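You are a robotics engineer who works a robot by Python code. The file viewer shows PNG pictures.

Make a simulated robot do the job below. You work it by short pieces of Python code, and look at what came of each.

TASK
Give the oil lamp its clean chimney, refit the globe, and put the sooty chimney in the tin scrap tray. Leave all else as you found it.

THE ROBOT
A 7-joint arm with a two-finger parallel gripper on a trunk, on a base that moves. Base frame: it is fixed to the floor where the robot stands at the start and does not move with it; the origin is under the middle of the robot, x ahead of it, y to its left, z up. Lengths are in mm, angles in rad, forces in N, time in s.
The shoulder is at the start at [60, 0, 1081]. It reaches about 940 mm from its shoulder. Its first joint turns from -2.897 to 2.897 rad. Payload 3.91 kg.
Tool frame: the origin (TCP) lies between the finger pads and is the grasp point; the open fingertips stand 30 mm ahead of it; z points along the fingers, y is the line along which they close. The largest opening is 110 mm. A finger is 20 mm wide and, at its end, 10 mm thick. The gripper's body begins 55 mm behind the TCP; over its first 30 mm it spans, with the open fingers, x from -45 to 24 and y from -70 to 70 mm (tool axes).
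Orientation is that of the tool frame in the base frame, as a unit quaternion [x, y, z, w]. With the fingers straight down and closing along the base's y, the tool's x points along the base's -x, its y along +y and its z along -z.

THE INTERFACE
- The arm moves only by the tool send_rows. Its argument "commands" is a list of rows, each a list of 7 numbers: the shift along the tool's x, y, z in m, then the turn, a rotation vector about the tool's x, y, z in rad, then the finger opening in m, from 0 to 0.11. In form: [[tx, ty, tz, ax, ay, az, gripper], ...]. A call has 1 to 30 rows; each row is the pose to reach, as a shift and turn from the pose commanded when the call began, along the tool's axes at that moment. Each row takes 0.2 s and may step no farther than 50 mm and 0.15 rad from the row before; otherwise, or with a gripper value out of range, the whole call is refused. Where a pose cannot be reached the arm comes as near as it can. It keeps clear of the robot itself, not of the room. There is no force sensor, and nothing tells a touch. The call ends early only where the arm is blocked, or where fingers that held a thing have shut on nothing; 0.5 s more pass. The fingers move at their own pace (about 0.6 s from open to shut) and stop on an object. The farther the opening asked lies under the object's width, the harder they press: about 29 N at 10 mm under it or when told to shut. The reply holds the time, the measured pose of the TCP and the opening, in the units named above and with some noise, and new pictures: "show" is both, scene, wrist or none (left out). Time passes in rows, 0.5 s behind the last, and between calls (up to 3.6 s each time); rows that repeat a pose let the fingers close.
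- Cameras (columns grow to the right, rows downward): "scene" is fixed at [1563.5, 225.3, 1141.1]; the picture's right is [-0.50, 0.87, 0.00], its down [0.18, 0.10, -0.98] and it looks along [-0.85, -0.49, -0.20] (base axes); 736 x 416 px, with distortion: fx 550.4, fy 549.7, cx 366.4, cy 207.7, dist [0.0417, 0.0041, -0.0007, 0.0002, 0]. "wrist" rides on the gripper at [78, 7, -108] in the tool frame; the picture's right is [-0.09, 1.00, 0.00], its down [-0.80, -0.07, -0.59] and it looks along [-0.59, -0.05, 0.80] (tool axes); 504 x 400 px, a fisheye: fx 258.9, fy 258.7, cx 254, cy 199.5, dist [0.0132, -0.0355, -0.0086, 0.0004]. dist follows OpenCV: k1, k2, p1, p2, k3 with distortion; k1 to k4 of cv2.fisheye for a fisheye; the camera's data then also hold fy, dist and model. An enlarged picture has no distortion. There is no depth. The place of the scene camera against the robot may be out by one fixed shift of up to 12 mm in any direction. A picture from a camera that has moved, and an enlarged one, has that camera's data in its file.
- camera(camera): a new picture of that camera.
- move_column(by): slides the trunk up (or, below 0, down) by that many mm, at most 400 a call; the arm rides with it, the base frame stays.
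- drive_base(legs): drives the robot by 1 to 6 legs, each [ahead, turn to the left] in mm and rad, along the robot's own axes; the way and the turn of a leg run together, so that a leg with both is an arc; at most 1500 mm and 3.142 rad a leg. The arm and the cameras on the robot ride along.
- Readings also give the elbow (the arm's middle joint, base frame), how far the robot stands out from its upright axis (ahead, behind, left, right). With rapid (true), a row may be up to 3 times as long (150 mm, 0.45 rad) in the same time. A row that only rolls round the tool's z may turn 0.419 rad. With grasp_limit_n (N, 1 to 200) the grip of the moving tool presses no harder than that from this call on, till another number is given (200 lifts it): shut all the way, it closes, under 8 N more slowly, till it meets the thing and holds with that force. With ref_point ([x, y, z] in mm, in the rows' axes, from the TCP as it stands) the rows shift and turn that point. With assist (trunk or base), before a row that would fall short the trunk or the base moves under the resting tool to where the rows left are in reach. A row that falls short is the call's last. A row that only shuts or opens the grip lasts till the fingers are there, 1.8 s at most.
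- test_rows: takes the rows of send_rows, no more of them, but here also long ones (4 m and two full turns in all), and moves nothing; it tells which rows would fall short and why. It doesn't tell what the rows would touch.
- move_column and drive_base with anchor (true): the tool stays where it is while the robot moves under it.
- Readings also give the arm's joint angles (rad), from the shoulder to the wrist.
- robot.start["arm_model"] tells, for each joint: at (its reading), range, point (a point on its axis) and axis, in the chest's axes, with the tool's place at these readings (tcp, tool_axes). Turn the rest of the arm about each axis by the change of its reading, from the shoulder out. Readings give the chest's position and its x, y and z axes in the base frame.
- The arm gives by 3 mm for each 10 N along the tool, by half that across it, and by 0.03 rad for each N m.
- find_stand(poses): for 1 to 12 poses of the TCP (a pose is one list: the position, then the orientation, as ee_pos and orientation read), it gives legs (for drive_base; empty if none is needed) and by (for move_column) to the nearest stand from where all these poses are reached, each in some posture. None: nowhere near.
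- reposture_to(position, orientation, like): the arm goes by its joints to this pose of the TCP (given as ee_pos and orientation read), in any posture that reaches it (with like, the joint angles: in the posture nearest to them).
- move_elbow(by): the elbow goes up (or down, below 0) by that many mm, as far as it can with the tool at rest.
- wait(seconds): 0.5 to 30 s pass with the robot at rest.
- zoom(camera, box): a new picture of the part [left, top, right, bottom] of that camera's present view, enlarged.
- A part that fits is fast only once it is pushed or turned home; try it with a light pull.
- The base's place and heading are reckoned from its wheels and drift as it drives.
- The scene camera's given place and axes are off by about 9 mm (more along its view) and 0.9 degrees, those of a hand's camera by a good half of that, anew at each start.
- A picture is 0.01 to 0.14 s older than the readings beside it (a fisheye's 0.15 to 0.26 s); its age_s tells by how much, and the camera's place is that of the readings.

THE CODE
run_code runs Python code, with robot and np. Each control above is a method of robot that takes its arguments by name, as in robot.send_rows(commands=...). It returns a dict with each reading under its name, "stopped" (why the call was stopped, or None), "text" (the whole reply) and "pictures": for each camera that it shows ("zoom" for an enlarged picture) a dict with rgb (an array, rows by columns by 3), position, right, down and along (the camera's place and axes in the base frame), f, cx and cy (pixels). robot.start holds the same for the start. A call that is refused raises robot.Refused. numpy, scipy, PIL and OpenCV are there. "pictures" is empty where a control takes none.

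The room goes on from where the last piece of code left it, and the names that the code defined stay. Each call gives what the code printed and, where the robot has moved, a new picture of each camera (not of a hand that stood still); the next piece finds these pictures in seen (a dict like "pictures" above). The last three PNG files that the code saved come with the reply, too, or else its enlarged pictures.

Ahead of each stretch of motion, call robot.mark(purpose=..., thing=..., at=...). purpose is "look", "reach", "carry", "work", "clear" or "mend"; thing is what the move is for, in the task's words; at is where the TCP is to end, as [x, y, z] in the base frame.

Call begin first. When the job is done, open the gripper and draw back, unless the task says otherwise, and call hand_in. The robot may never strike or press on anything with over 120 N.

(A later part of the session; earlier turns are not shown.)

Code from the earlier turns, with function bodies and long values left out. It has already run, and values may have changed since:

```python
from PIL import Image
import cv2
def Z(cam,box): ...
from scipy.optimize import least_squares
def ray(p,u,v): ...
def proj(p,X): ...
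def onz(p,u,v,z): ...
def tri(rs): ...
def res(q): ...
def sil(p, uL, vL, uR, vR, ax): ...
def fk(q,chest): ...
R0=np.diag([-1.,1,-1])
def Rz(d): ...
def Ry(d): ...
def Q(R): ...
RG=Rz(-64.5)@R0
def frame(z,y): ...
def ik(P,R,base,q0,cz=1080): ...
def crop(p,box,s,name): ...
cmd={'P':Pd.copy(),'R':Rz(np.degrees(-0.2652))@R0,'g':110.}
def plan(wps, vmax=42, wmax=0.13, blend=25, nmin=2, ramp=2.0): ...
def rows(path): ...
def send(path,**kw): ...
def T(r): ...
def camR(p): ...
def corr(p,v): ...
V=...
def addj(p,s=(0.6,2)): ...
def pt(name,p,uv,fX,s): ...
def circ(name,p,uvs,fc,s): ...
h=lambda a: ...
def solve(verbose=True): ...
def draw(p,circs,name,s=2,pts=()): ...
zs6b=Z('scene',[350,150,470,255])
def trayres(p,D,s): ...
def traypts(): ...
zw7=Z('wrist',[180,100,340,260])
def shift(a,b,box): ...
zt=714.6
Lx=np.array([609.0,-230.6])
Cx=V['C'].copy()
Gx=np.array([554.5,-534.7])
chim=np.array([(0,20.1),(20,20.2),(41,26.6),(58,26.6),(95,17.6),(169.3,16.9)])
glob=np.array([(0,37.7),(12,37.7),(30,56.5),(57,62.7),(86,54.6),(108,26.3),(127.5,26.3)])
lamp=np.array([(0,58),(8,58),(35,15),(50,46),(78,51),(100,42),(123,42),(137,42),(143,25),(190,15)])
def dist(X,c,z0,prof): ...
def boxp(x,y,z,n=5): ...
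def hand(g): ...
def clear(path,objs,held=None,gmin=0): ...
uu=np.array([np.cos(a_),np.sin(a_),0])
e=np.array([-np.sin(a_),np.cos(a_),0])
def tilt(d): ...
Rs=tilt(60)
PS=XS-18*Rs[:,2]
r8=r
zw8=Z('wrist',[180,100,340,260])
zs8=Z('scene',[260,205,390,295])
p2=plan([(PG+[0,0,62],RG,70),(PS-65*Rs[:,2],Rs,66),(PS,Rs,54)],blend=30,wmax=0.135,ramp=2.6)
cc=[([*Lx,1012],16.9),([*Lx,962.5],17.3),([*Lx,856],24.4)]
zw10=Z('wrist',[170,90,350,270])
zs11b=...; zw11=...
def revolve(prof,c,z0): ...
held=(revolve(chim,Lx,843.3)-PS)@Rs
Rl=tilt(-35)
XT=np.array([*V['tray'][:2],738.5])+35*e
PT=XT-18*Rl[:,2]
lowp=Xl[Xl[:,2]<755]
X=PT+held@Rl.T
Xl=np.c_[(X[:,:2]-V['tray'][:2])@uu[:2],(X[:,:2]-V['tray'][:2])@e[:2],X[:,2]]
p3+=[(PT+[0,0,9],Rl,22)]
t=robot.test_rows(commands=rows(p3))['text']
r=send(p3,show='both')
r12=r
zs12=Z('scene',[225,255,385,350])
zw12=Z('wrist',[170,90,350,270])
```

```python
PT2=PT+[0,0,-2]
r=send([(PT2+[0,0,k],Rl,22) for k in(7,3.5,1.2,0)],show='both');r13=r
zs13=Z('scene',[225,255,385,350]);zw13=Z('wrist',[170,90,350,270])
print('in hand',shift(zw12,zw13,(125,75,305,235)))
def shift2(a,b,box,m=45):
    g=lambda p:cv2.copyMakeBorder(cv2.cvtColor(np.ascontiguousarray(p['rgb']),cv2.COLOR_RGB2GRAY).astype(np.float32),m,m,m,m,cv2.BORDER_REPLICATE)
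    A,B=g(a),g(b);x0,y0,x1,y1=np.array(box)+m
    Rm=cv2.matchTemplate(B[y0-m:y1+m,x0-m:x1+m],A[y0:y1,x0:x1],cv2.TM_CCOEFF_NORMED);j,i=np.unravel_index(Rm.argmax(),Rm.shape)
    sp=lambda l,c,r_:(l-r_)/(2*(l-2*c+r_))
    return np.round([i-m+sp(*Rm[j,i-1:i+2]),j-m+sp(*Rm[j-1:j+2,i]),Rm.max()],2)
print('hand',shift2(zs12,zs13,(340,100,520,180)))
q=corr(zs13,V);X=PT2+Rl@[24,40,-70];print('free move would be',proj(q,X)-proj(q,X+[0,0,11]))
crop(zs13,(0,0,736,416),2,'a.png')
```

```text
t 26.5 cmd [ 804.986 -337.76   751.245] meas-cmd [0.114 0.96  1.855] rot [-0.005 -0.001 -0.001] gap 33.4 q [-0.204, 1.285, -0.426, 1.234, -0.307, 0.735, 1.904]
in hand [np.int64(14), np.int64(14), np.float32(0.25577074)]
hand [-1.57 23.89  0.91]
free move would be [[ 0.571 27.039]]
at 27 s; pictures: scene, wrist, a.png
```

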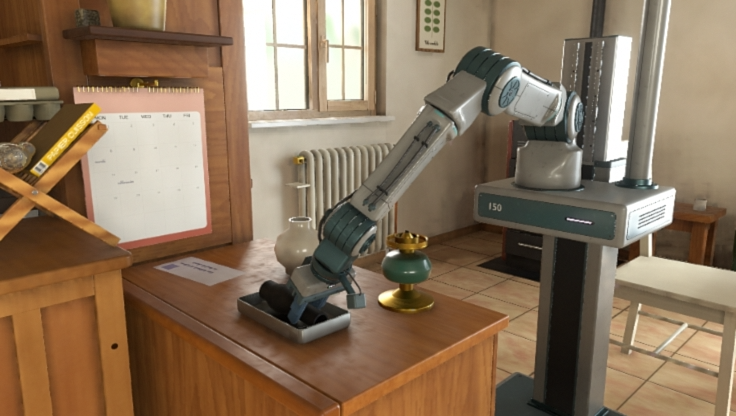

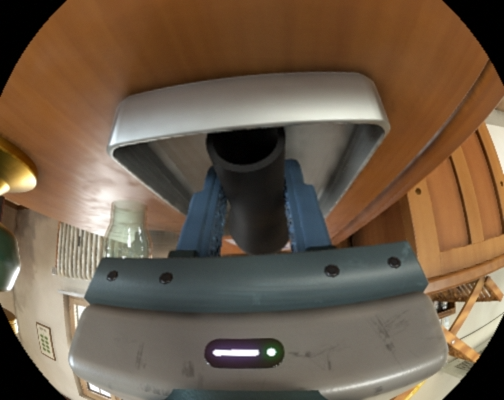

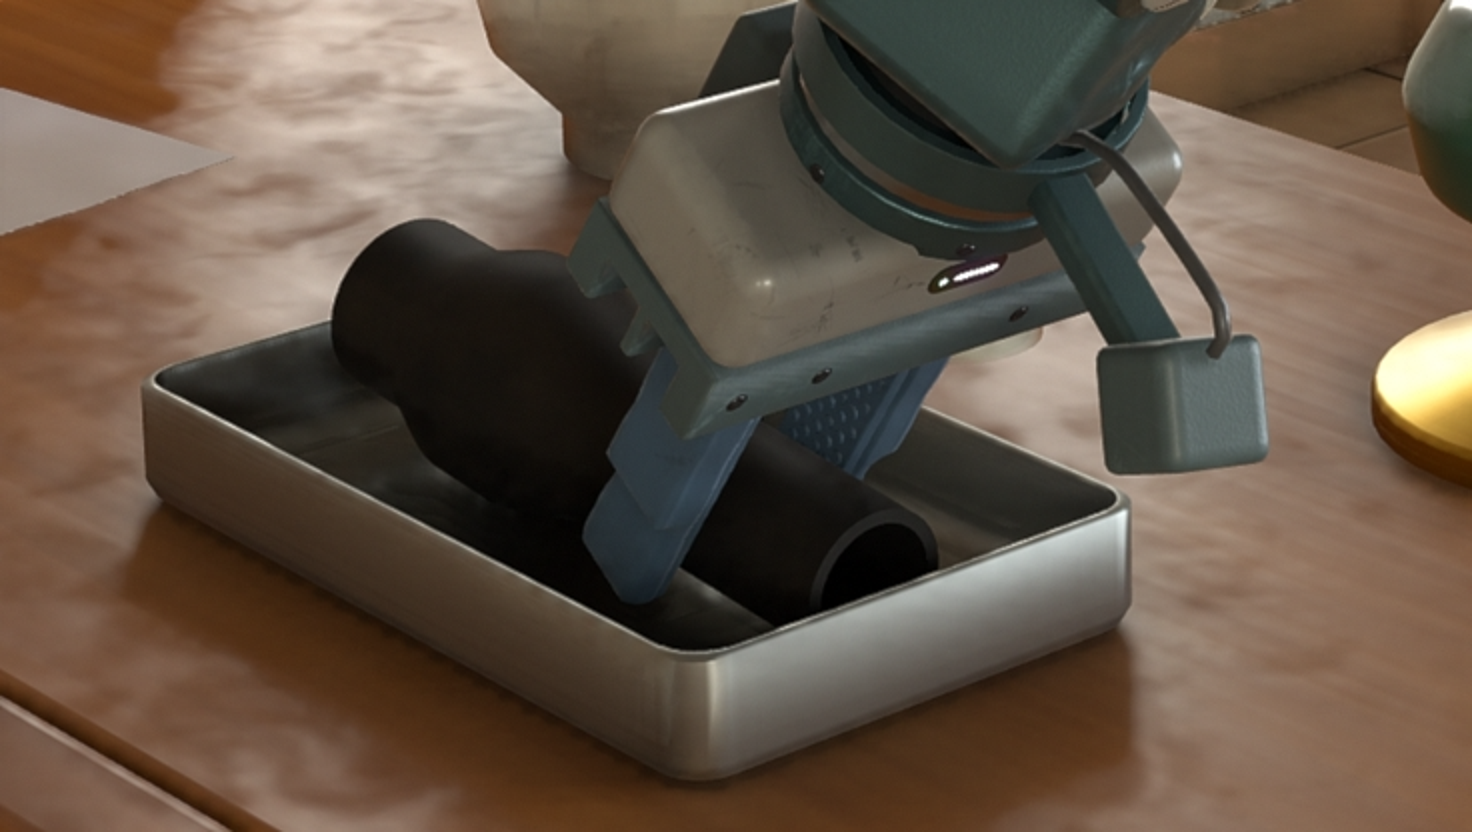

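```python
PC=np.array([641.8,-392.8,870.])
cmd['g']=50
p4=plan([(PT2+[0,0,55]+8*e,Rl,50),([700,-372,955],Rz(-56)@R0,58),(PC+[0,0,85],RG,60),(PC+[0,0,3],RG,54)],blend=35,wmax=0.13,vmax=40,ramp=2.5)
p4+=[(PC,RG,54)]
cmd['g']=22
clear(p4,{'globe':(Gx,zt,glob),'clean':(Cx,zt,chim),'lamp':(Lx,zt,lamp)})
t=robot.test_rows(commands=rows(p4))['text'];print(t)
assert t.startswith('every') and min(dist(p+hand(g)@R.T,Cx,zt,chim) for p,R,g in p4)>7
robot.mark(purpose='clear',thing='sooty chimney',at=[float(x) for x in PT2])
r=send([(PT2,Rl,50)])
zs14=Z('scene',[225,255,385,350])
robot.mark(purpose='reach',thing='clean chimney',at=[float(x) for x in PC])
r=send(p4,show='both');r15=r;P15,R15=T(r15)
zs15=Z('scene',[270,195,400,300]);zw15=Z('wrist',[180,100,340,260]);zs15b=Z('scene',[225,255,385,350])
cc=[((P15+R15@[0,0,-14]),16.9),((P15+R15@[0,0,97]),26.6),((P15+R15@[0,0,155]),20.1)]
draw(zs15,cc,'a.png');draw(zw15,cc,'b.png');crop(zs15b,(0,0,736,416),1,'c.png')
```

```text
[ 805. -337.  759.] 50 {'globe': 219, 'clean': 101, 'lamp': 98} zmin 728.6
[ 806. -334.  782.] 50 {'globe': 219, 'clean': 104, 'lamp': 100} zmin 751.4
[ 802. -332.  812.] 50 {'globe': 217, 'clean': 98, 'lamp': 101} zmin 780.7
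[ 790. -337.  830.] 51 {'globe': 207, 'clean': 82, 'lamp': 90} zmin 798.0
[ 777. -342.  848.] 52 {'globe': 198, 'clean': 71, 'lamp': 88} zmin 814.5
[ 765. -347.  865.] 53 {'globe': 190, 'clean': 69, 'lamp': 96} zmin 831.5
[ 752. -352.  883.] 54 {'globe': 182, 'clean': 59, 'lamp': 111} zmin 848.9
[ 739. -357.  901.] 55 {'globe': 177, 'clean': 47, 'lamp': 122} zmin 866.8
[ 727. -362.  918.] 56 {'globe': 174, 'clean': 34, 'lamp': 125} zmin 885.1
[ 714. -367.  936.] 57 {'globe': 173, 'clean': 30, 'lamp': 131} zmin 903.9
[ 698. -373.  951.] 58 {'globe': 169, 'clean': 37, 'lamp': 138} zmin 920.6
[ 667. -384.  955.] 59 {'globe': 147, 'clean': 41, 'lamp': 132} zmin 924.6
[ 644. -392.  941.] 59 {'globe': 125, 'clean': 29, 'lamp': 124} zmin 910.5
[ 642. -393.  904.] 56 {'globe': 105, 'clean': 11, 'lamp': 111} zmin 874.1
[ 642. -393.  881.] 55 {'globe': 91, 'clean': 10, 'lamp': 109} zmin 850.8
[ 642. -393.  873.] 54 {'globe': 87, 'clean': 9, 'lamp': 109} zmin 843.0
[ 642. -393.  870.] 54 {'globe': 86, 'clean': 10, 'lamp': 108} zmin 840.0
every row is in reach
t 27.1 cmd [ 804.986 -337.76   751.245] meas-cmd [0.014 1.36  0.355] rot [-0.004  0.    -0.002] gap 49.4 q [-0.204, 1.288, -0.426, 1.232, -0.307, 0.735, 1.906]
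t 31.1 cmd [ 641.8 -392.8  870. ] meas-cmd [1.6 2.2 0.1] rot [-0.003  0.002  0.004] gap 54.3 q [0.593, 0.764, 0.183, 1.744, -0.215, 0.654, 0.565]
at 31 s; pictures: scene, wrist, a.png, b.png, c.png
```

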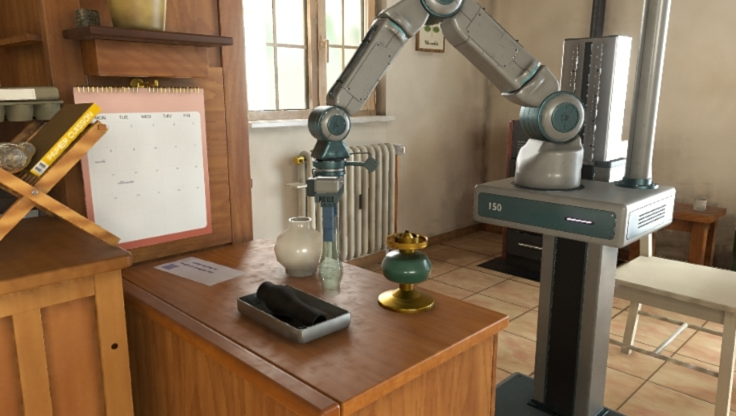

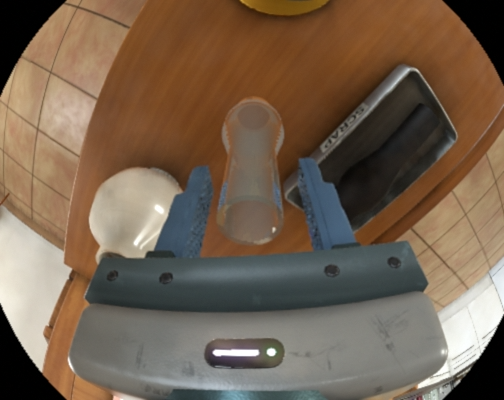

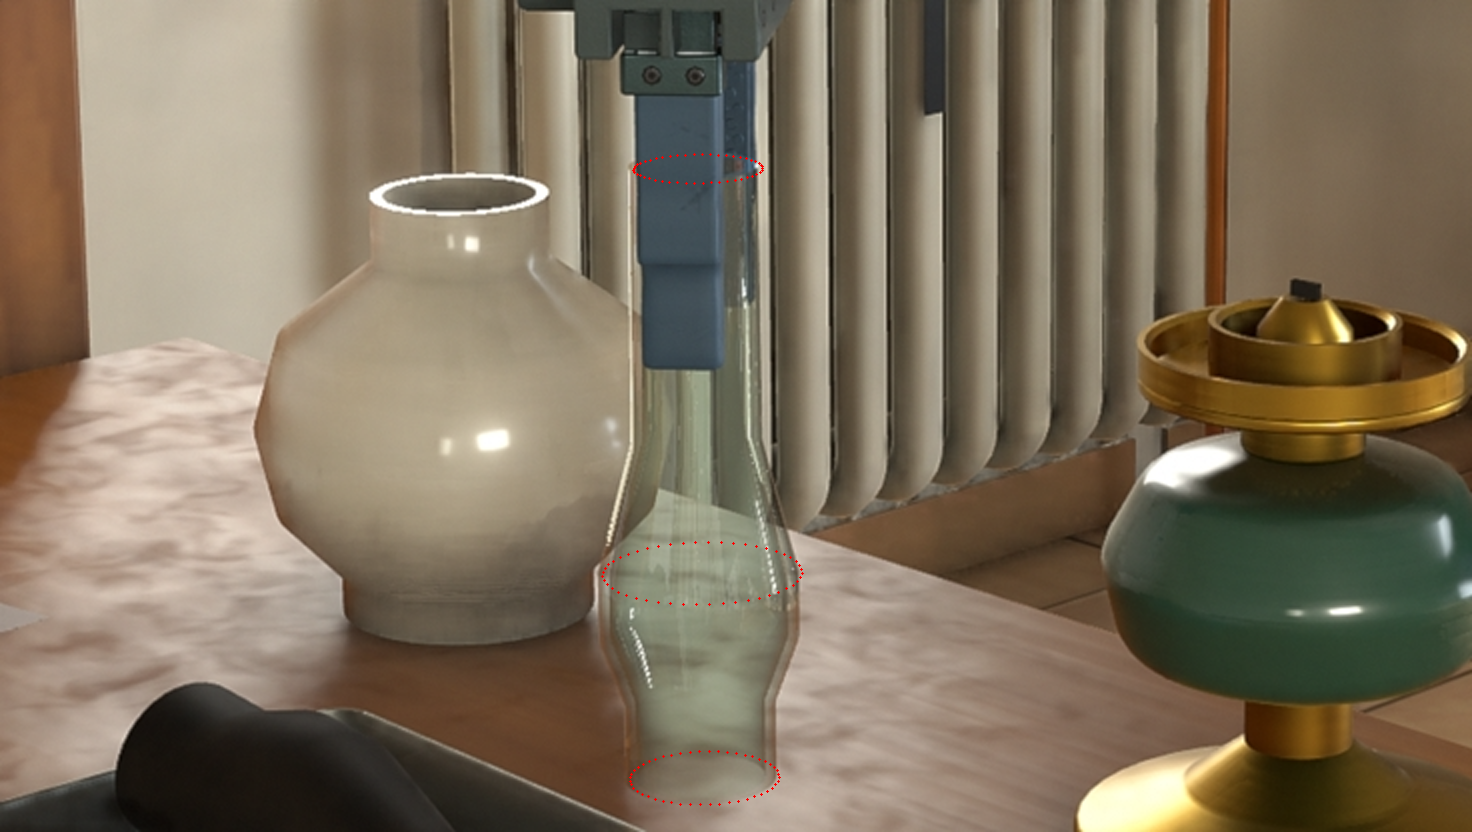

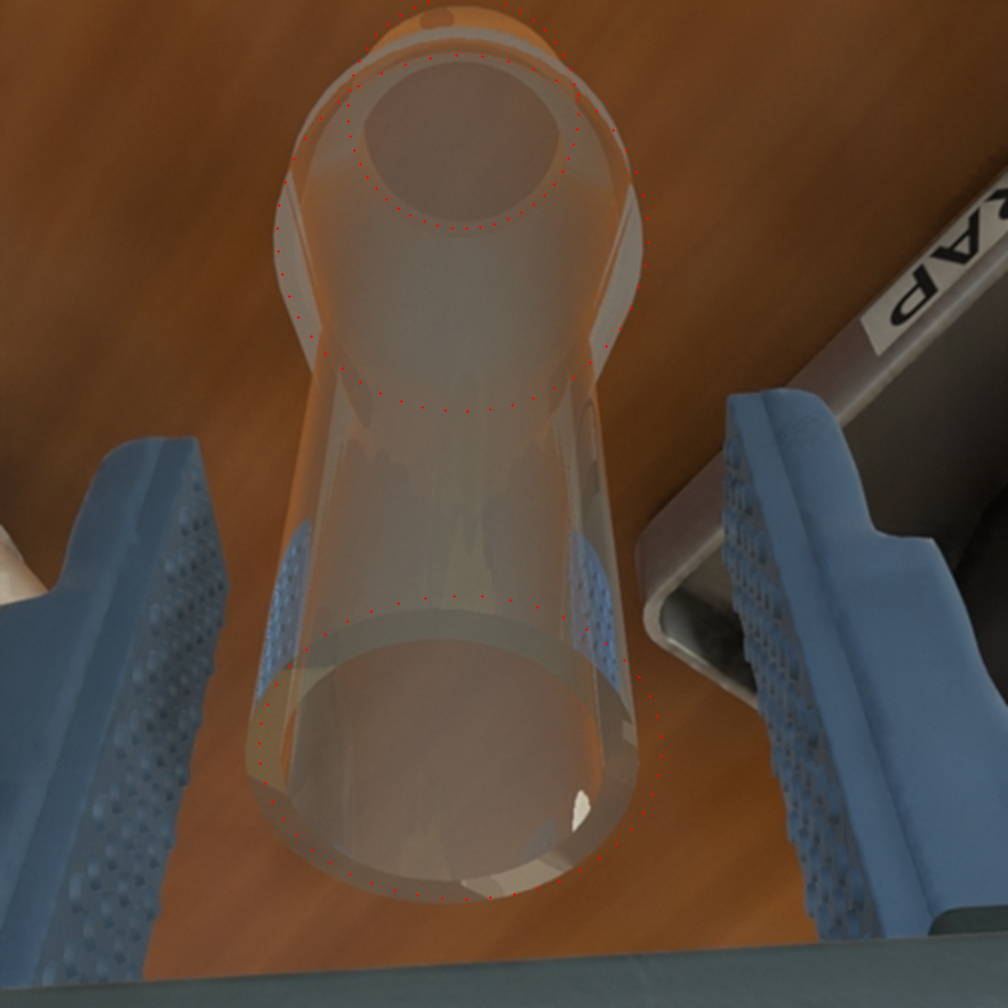

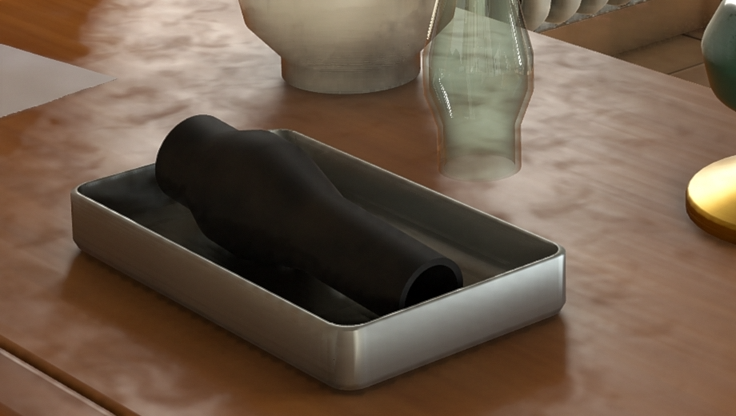

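```python
PC2=PC-1.0*RG[:,1]
r=send([(PC2,RG,46),(PC2,RG,22)],grasp_limit_n=20,show='both');r16=r
zw16=Z('wrist',[180,80,340,250]);zs16=Z('scene',[270,195,400,300])
assert 30<r['finger_gap']<37
PH=np.array([608.7,-230.6,1030.])
p5=plan([(PC2+[0,0,70],RG,22),([622,-296,1062],RG,22),(PH+[0,0,32],RG,22),(PH+[0,0,2],RG,22)],blend=30,vmax=34,ramp=2.5)+[(PH,RG,22)]
held=(revolve(chim,PC2[:2],zt)-PC2)@RG
clear(p5,{'globe':(Gx,zt,glob),'lamp':(Lx,zt,lamp)},held,34)
t=robot.test_rows(commands=rows(p5))['text'];print(t)
crop(zw16,(0,0,504,504),2,'a.png')
```

```text
t 32.7 cmd [ 640.897 -393.231  870.   ] meas-cmd [ 0.303  1.931 -0.5  ] rot [ 0.001  0.002 -0.001] gap 33.7 q [0.599, 0.763, 0.183, 1.747, -0.209, 0.654, 0.562]
[ 641. -393.  876.] 22 {'globe': 77, 'lamp': 88} zmin 720.7
[ 641. -393.  894.] 22 {'globe': 77, 'lamp': 88} zmin 739.0
[ 641. -393.  925.] 22 {'globe': 84, 'lamp': 89} zmin 769.4
[ 639. -383.  952.] 22 {'globe': 94, 'lamp': 85} zmin 796.4
[ 635. -365.  976.] 22 {'globe': 115, 'lamp': 69} zmin 820.4
[ 632. -346. 1000.] 22 {'globe': 137, 'lamp': 55} zmin 844.1
[ 628. -327. 1023.] 22 {'globe': 161, 'lamp': 40} zmin 867.8
[ 624. -308. 1047.] 22 {'globe': 186, 'lamp': 43} zmin 891.1
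[ 620. -284. 1061.] 22 {'globe': 212, 'lamp': 47} zmin 905.2
[ 614. -255. 1062.] 22 {'globe': 236, 'lamp': 40} zmin 906.4
[ 609. -234. 1053.] 22 {'globe': 251, 'lamp': 33} zmin 897.6
[ 609. -231. 1038.] 22 {'globe': 248, 'lamp': 20} zmin 882.5
[ 609. -231. 1032.] 22 {'globe': 246, 'lamp': 15} zmin 876.6
[ 609. -231. 1030.] 22 {'globe': 246, 'lamp': 13} zmin 874.6
every row is in reach
at 33 s; pictures: scene, wrist, a.png
```

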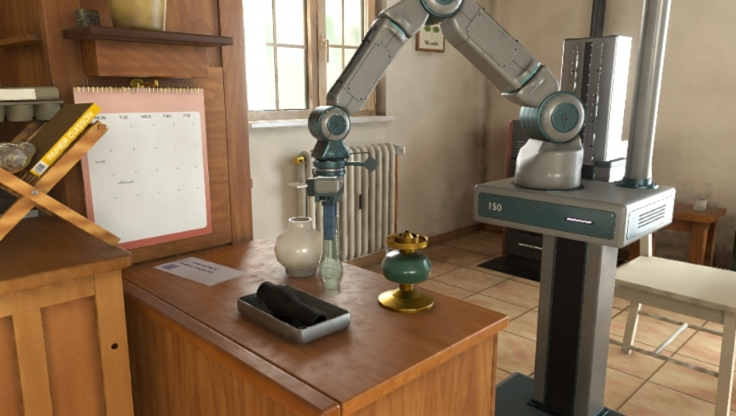

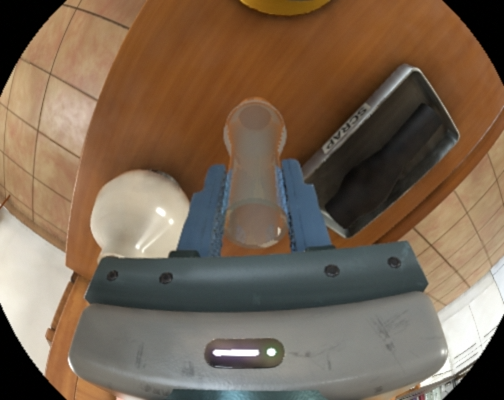

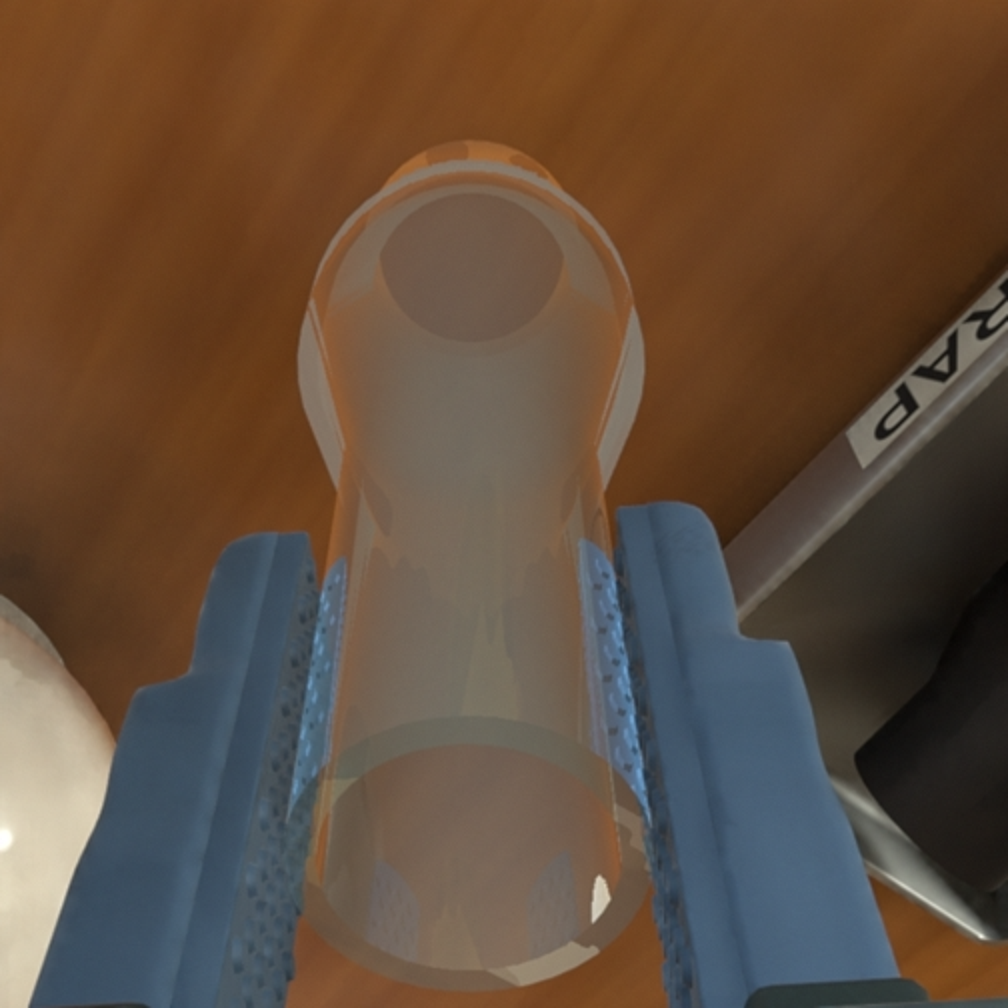

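```python
robot.mark(purpose='carry',thing='clean chimney',at=[608.7,-230.6,997.5])
PH=np.array([608.7,-230.6,1020.])
p5=plan([(PC2+[0,0,70],RG,22),([622,-296,1062],RG,22),(PH+[0,0,42],RG,22),(PH+[0,0,3],RG,22)],blend=30,vmax=34,ramp=2.5)+[(PH,RG,22)]
r=send(p5,show='both');r17=r;P17,R17=T(r17)
zs17=Z('scene',[350,195,470,263]);zw17=Z('wrist',[200,62,310,172]);zs17b=Z('scene',[340,140,470,260])
crop(zs17,(0,0,736,416),2,'a.png');crop(zw17,(0,0,504,504),2,'b.png')
```

```text
t 35.8 cmd [ 608.7 -230.6 1020. ] meas-cmd [-0.4 -0.1  0.2] rot [ 0.001  0.002 -0.001] gap 33.7 q [0.457, 0.255, 0.271, 2.093, -0.094, 0.808, 0.731]
at 36 s; pictures: scene, wrist, a.png, b.png
```

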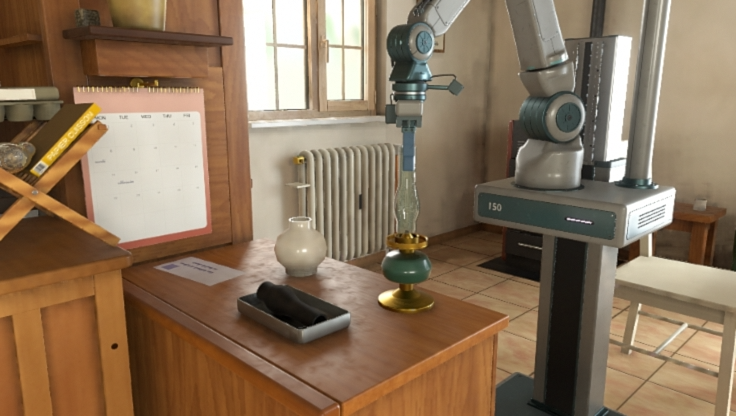

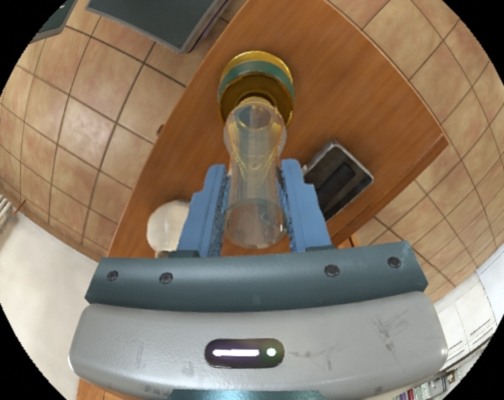

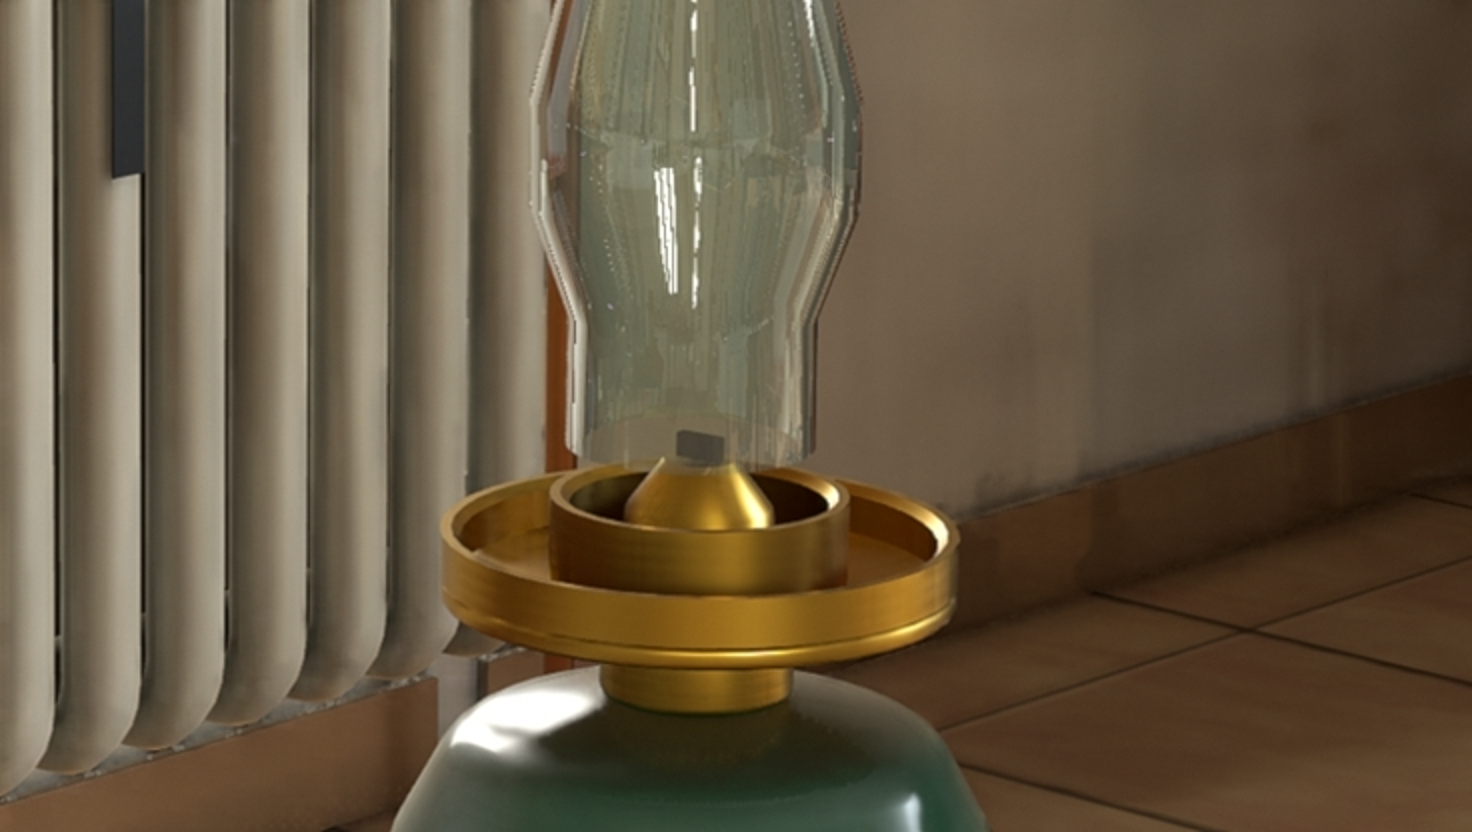

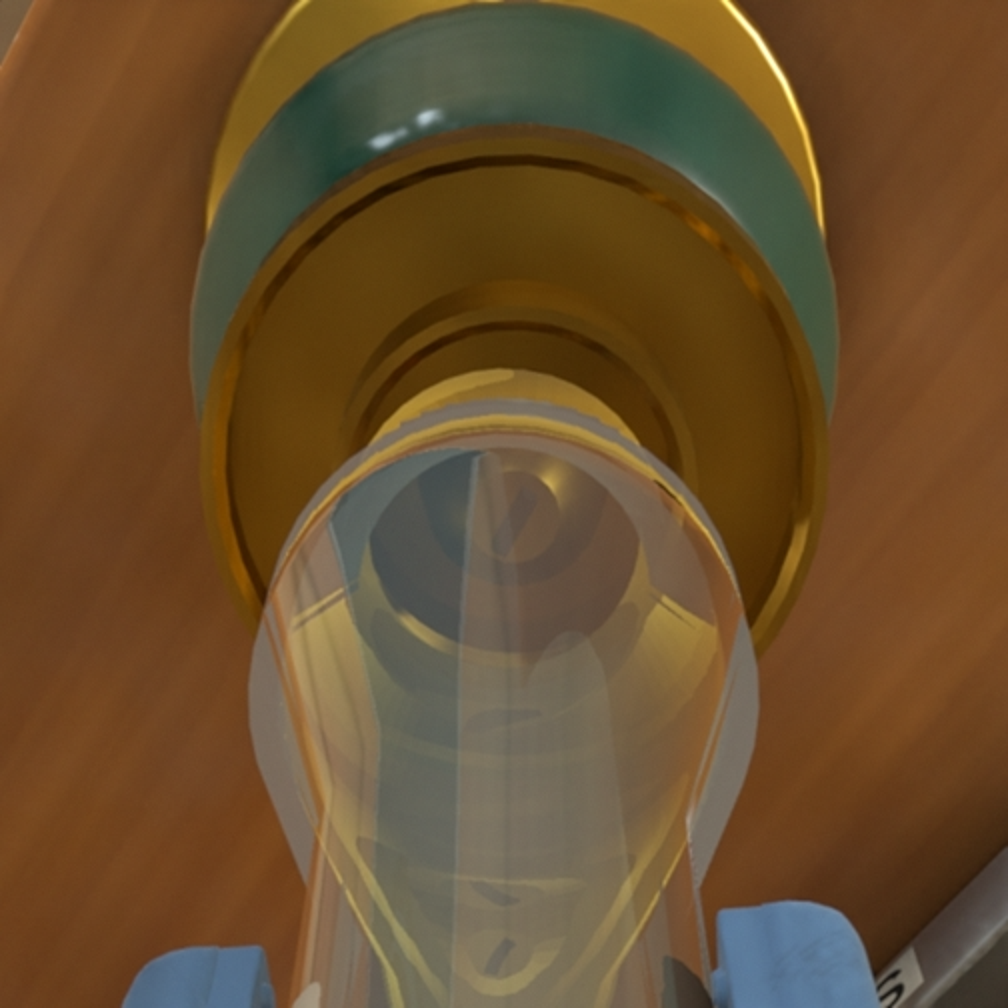

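```python
def fitc(p,uvs,z,rad=None):
    q=corr(p,V);X=np.array([onz(q,u,v,z)[:2] for u,v in uvs])
    s=least_squares(lambda a:np.linalg.norm(X-a[:2],axis=1)-(rad or a[2]),[*Lx,20]);return s.x
zb_=sil(corr(zs17,V),282.7,220,407.7,222,Lx);print('chimney foot',zb_,'collar',sil(corr(zs17,V),274.7,247,424.7,249,Lx),'ring',sil(corr(zs17,V),220,264,479.5,268,Lx))
c1=fitc(zw17,h([(372,438),(410,402),(455,377),(505,368),(555,377),(600,402),(637,440)]),864.5,20.2)
c1b=fitc(zw17,h([(370,545),(390,600),(440,640),(505,653),(570,640),(620,598),(639,545)]),864.5)
c1c=fitc(zw17,h([(250,700),(759,700),(256,650),(753,650)]),864.5+58)
c2=fitc(zw17,h([(201,450),(215,365),(270,255),(380,168),(515,139),(650,170),(750,252),(815,375),(829,460),(815,555),(775,635),(215,548),(250,620)]),851)
c3=fitc(zw17,h([(350,415),(400,351),(515,309),(630,352),(682,420)]),856.5,24.4)
for c in(c1,c1b,c1c,c2,c3):print(c,(c[:2]-PH[:2])@RG[:2,:2])
```

```text
chimney foot [865.2  40.7  -1.3] collar [856.1  48.9   0.3] ring [850.4  84.7   0.3]
[ 609.708 -231.469   20.   ] [-1.218  0.536]
[ 609.14  -229.785   17.667] [0.546 0.748]
[ 609.876 -231.926   26.673] [-1.703  0.491]
[ 610.297 -229.059   41.188] [0.703 2.105]
[ 610.735 -230.481   20.   ] [-0.769  1.888]
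at 36 s; pictures: none, as the robot has not moved
```

```python
PI=PH+1.5*RG[:,0]+1.35*RG[:,1];PI[2]=996.
robot.mark(purpose='carry',thing='clean chimney',at=[float(x) for x in PI])
r=send([(PI+[0,0,k],RG,22) for k in(21.5,18,14,9.5,5,2,0)],show='both');r18=r
zs18=Z('scene',[350,195,470,263]);zw18=Z('wrist',[200,62,310,172]);zs18b=Z('scene',[340,140,470,260])
print('finger',shift2(zs17b,zs18b,(355,60,405,115)),'free',proj(corr(zs18b,V),PI+RG@[0,27,30])-proj(corr(zs18b,V),PH+RG@[0,27,30]))
cc=[([*Lx,1012],16.9),([*Lx,856],24.4)]
draw(zs18b,cc,'a.png');crop(zs18,(0,0,736,416),2,'b.png');crop(zw18,(0,0,504,504),2,'c.png')
```

```text
t 37.6 cmd [ 609.273 -228.665  996.   ] meas-cmd [ 0.027 -0.635  1.6  ] rot [ 0.001  0.002 -0.001] gap 33.7 q [0.482, 0.297, 0.307, 2.115, -0.131, 0.749, 0.77]
finger [ 2.71 40.62  0.87] free [[ 1.96  43.646]]
at 38 s; pictures: scene, wrist, a.png, b.png, c.png
```

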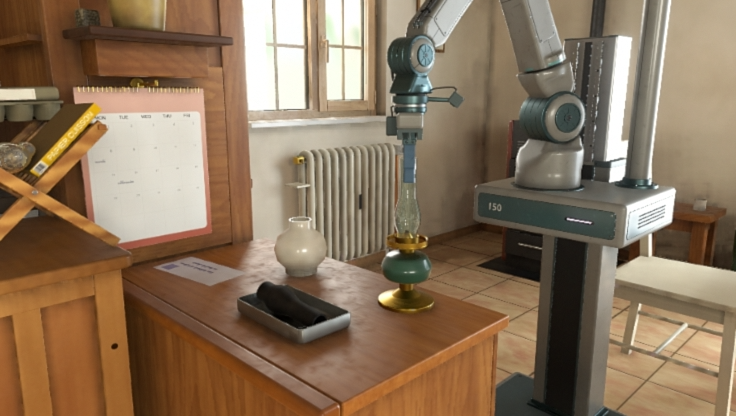

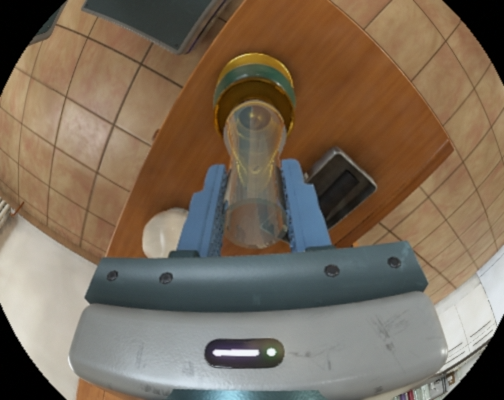

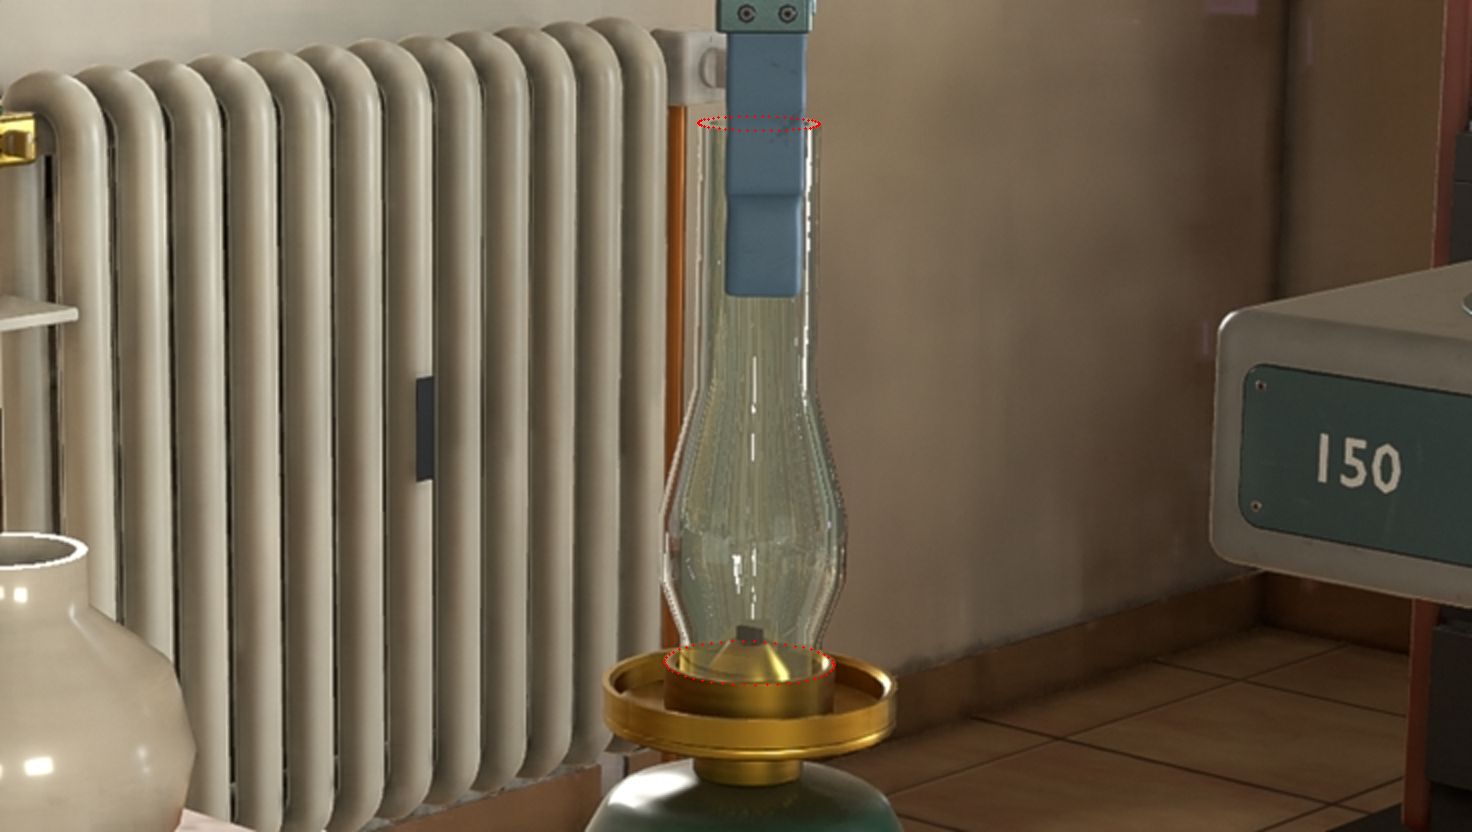

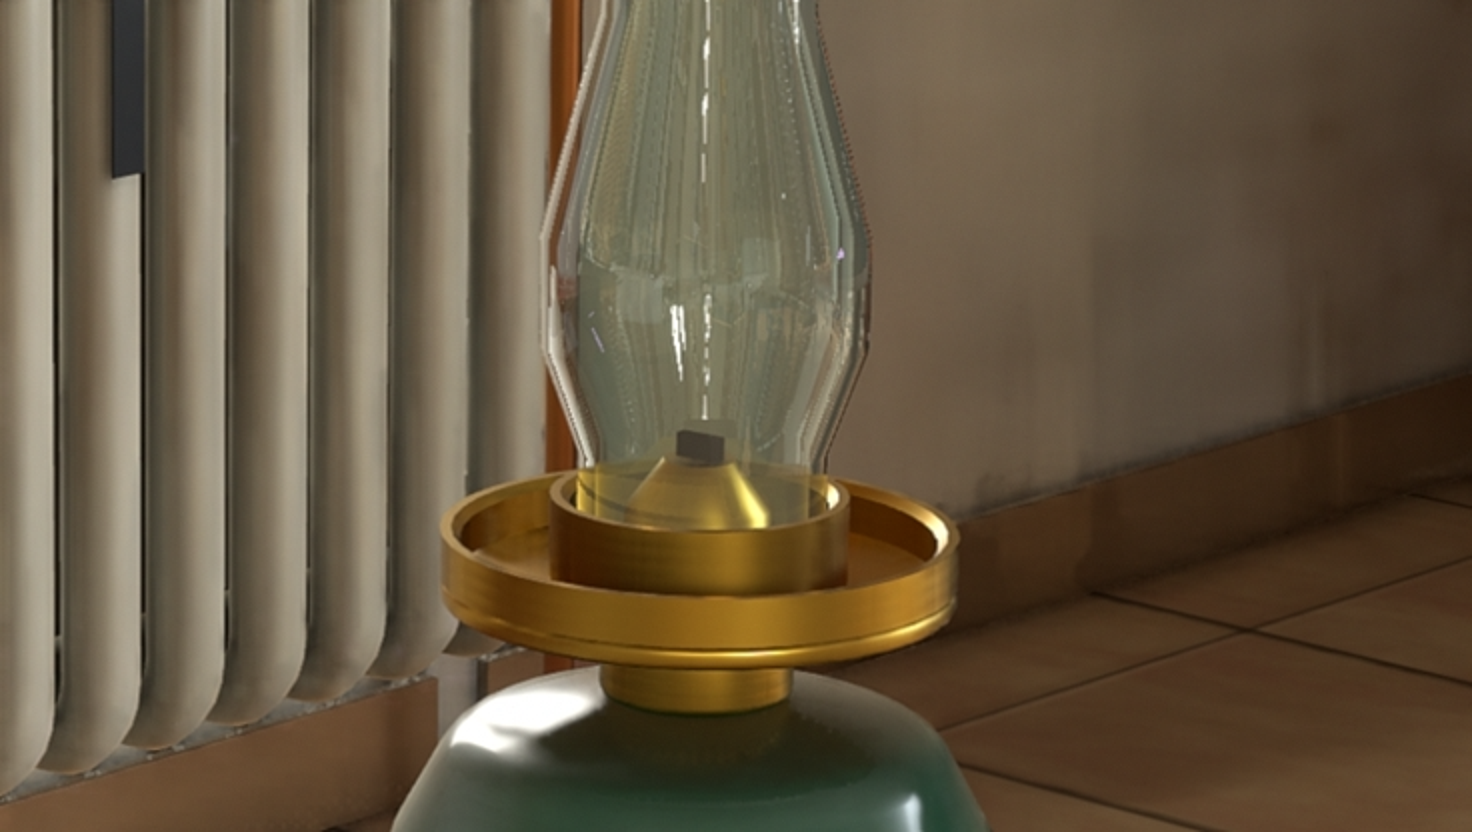

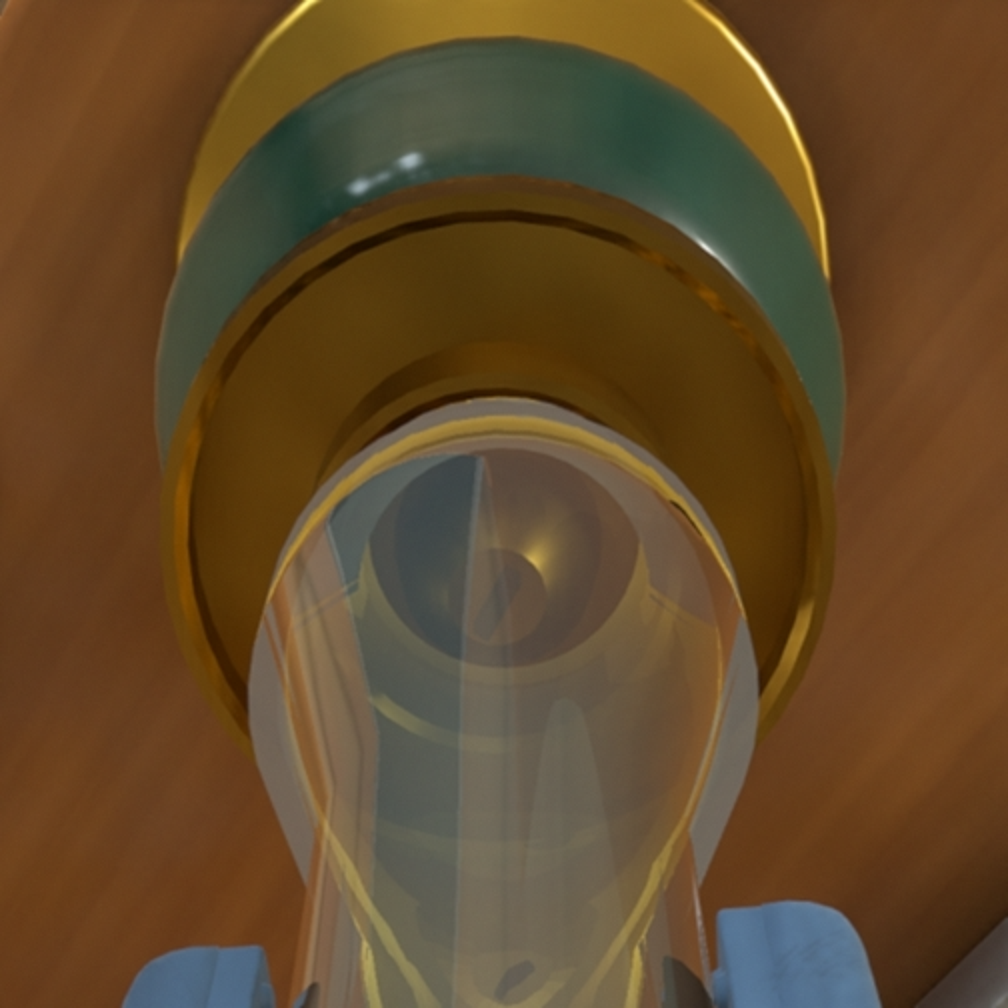

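```python
PG2=np.array([555,-535,855.2])
cmd['g']=56
p6=plan([(PI+[0,0,85],RG,58),(PG2+[8,45,105],RG,76),(PG2+[0,0,60],RG,76),(PG2+[0,0,3],RG,69)],blend=30,vmax=42,ramp=2.5)+[(PG2,RG,69)]
cmd['g']=22
objs={'globe':(Gx,zt,glob),'chim':(Lx,842.7,chim)}
clear(p6,objs)
t=robot.test_rows(commands=rows(p6))['text'];print(t)
assert t.startswith('every') and min(dist(p+hand(g)@R.T,*o) for p,R,g in p6 for o in objs.values())>5
robot.mark(purpose='clear',thing='clean chimney',at=[float(x) for x in PI])
r=send([(PI,RG,56)])
robot.mark(purpose='reach',thing='globe',at=[float(x) for x in PG2])
r=send(p6,show='both');r19=r;P19,R19=T(r19)
zs19=Z('scene',[260,205,390,295]);zw19=Z('wrist',[180,100,340,260]);zs19b=Z('scene',[350,150,470,255])
print('globe in hand view vs held',shift2(zw7,zw19,(110,165,360,240)))
Image.fromarray(np.hstack([zs6b['rgb'][:,230:490],zs19b['rgb'][:,230:490]])).resize((1040,832),Image.BICUBIC).save('a.png')
Image.fromarray(np.hstack([zw7['rgb'],zw19['rgb']])).save('b.png');crop(zs19,(0,0,736,416),1,'c.png')
```

```text
[ 609. -229. 1004.] 56 {'globe': 286, 'chim': 10} zmin 973.9
[ 609. -229. 1028.] 57 {'globe': 299, 'chim': 10} zmin 997.6
[ 609. -230. 1065.] 58 {'globe': 319, 'chim': 26} zmin 1035.3
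[ 605. -252. 1070.] 60 {'globe': 304, 'chim': 28} zmin 1040.1
[ 599. -287. 1054.] 62 {'globe': 267, 'chim': 23} zmin 1024.0
[ 593. -322. 1038.] 64 {'globe': 229, 'chim': 50} zmin 1007.7
[ 586. -358. 1021.] 67 {'globe': 193, 'chim': 83} zmin 991.3
[ 580. -393. 1005.] 69 {'globe': 159, 'chim': 101} zmin 974.9
[ 574. -429.  989.] 72 {'globe': 128, 'chim': 113} zmin 958.6
[ 568. -464.  972.] 74 {'globe': 102, 'chim': 135} zmin 942.2
[ 562. -497.  952.] 76 {'globe': 80, 'chim': 161} zmin 922.2
[ 557. -524.  925.] 76 {'globe': 53, 'chim': 185} zmin 894.7
[ 555. -535.  890.] 73 {'globe': 20, 'chim': 196} zmin 859.7
[ 555. -535.  866.] 70 {'globe': 8, 'chim': 194} zmin 836.1
[ 555. -535.  858.] 69 {'globe': 8, 'chim': 192} zmin 828.2
[ 555. -535.  855.] 69 {'globe': 7, 'chim': 192} zmin 825.2
every row is in reach
t 38.2 cmd [ 609.273 -228.665  996.   ] meas-cmd [ 0.027 -0.335  1.5  ] rot [-0.001 -0.002 -0.001] gap 56.3 q [0.48, 0.295, 0.305, 2.117, -0.133, 0.747, 0.771]
t 41.7 cmd [ 555.  -535.   855.2] meas-cmd [ 3.5 -0.5  1.4] rot [ 0.003 -0.002 -0.   ] gap 70.3 q [0.838, 0.888, 0.138, 1.513, -0.152, 0.752, 0.218]
globe in hand view vs held [-20.97 -15.86   0.98]
at 42 s; pictures: scene, wrist, a.png, b.png, c.png
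```

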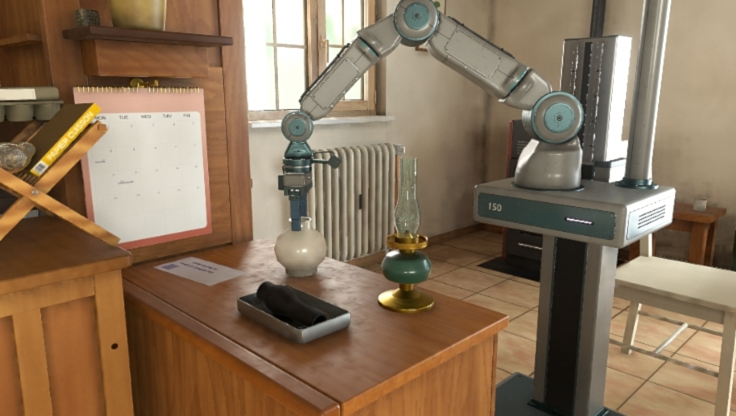

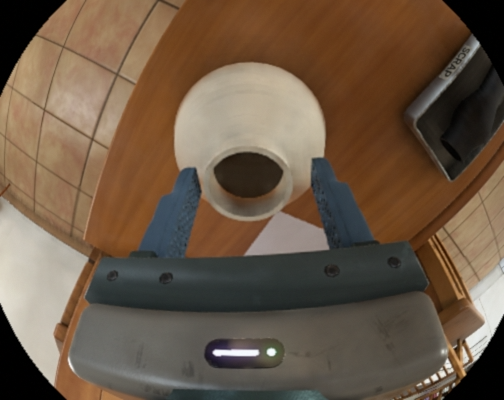

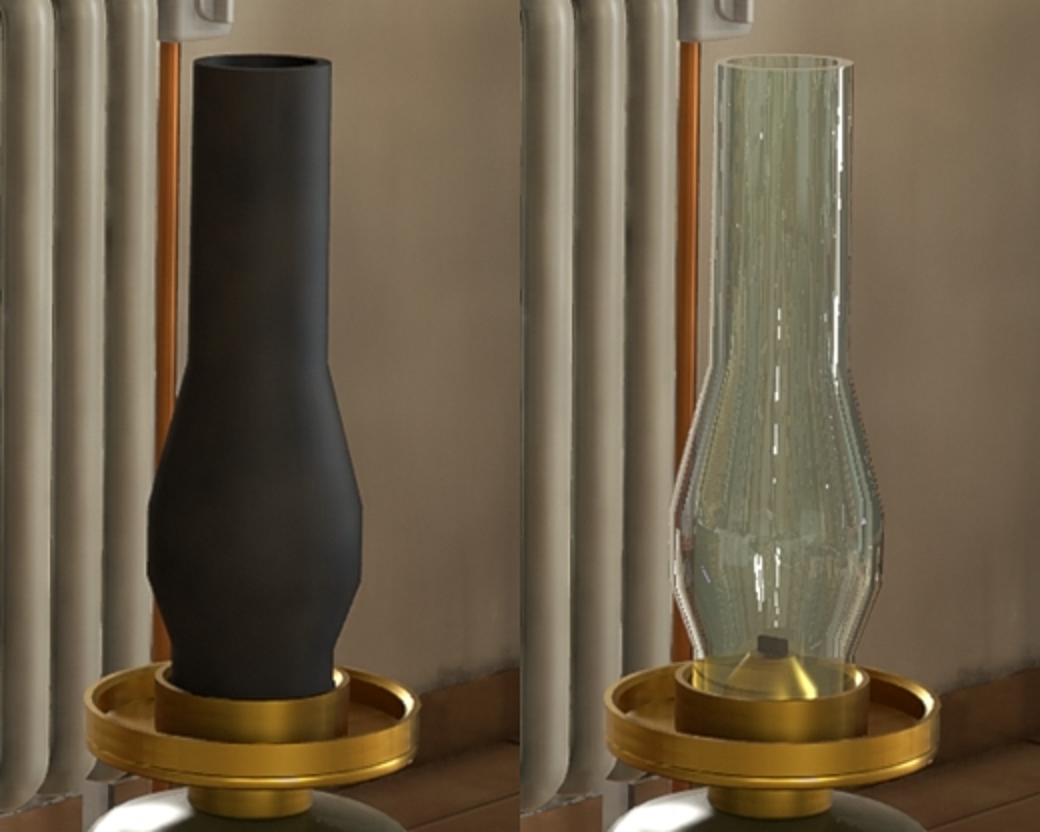

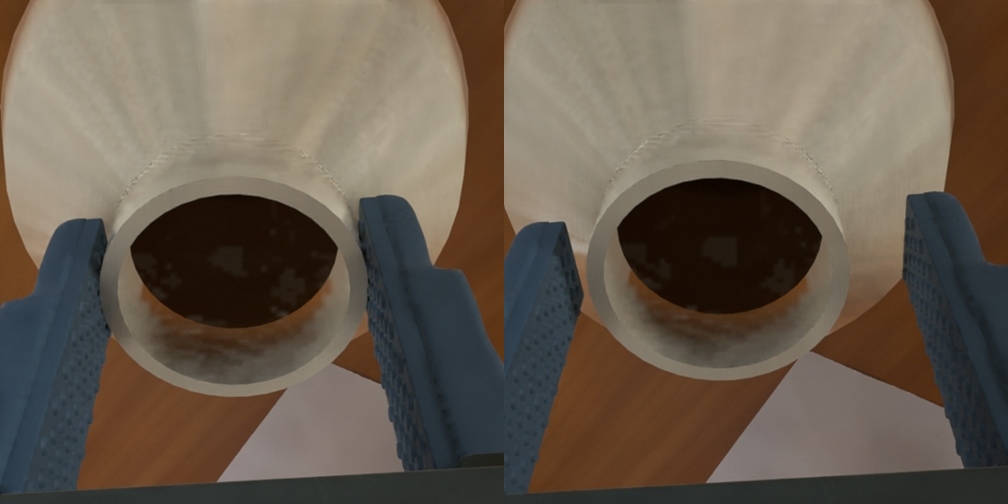

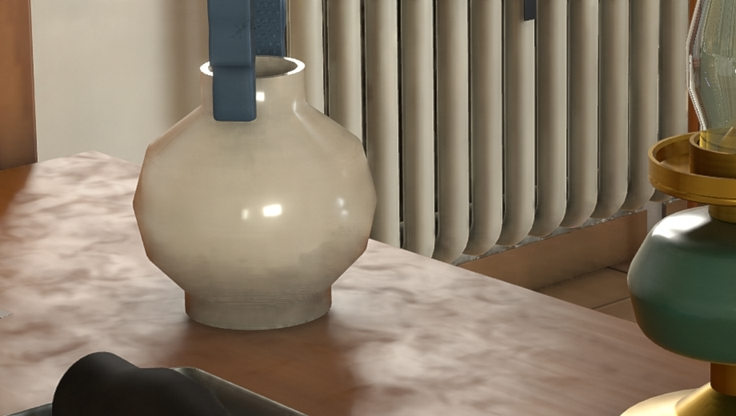

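```python
s1=shift2(zs8,zs19,(212,85,262,128));s2=shift2(zw8,zw19,(110,165,360,240));s3=shift2(zw8,zw19,(140,350,330,405));s4=shift2(zs8,zs19,(275,55,315,110))
print(s1,s2,s3,'globe itself',s4, 'zw8 vs zw7',shift2(zw7,zw8,(110,165,360,240)))
P8,R8=T(r8);qs=corr(zs8,V);qw=corr(zw8,V)
def f(d):
    dw=RG@d[:3];Xf=P8+R8@[0,45,25];Xa=P8+R8@[22,0,12.5];Xb=P8+R8@[-22,0,12.5];dw2=dw+[0,0,d[3]]
    return np.r_[(proj(qs,Xf+dw)-proj(qs,Xf))[0]-s1[:2],(proj(qw,Xa-dw2)-proj(qw,Xa))[0]-s2[:2],(proj(qw,Xb-dw2)-proj(qw,Xb))[0]-s3[:2],0.1*d[3]]
s=least_squares(f,np.zeros(4));print(s.x,RG@s.x[:3],s.fun,P19-P8)
```

```text
[-3.16 -3.02  0.95] [-18.3  -16.73   0.99] [-14.98 -18.02   0.89] globe itself [-0.06 -0.05  0.95] zw8 vs zw7 [-2.59  0.85  0.99]
[-0.974  3.299 -2.35   2.784] [3.397 0.541 2.35 ] [-0.244 -0.008  0.439  0.159 -0.492 -0.102  0.278] [4.6 0.2 2.2]
at 42 s; pictures: none, as the robot has not moved
```

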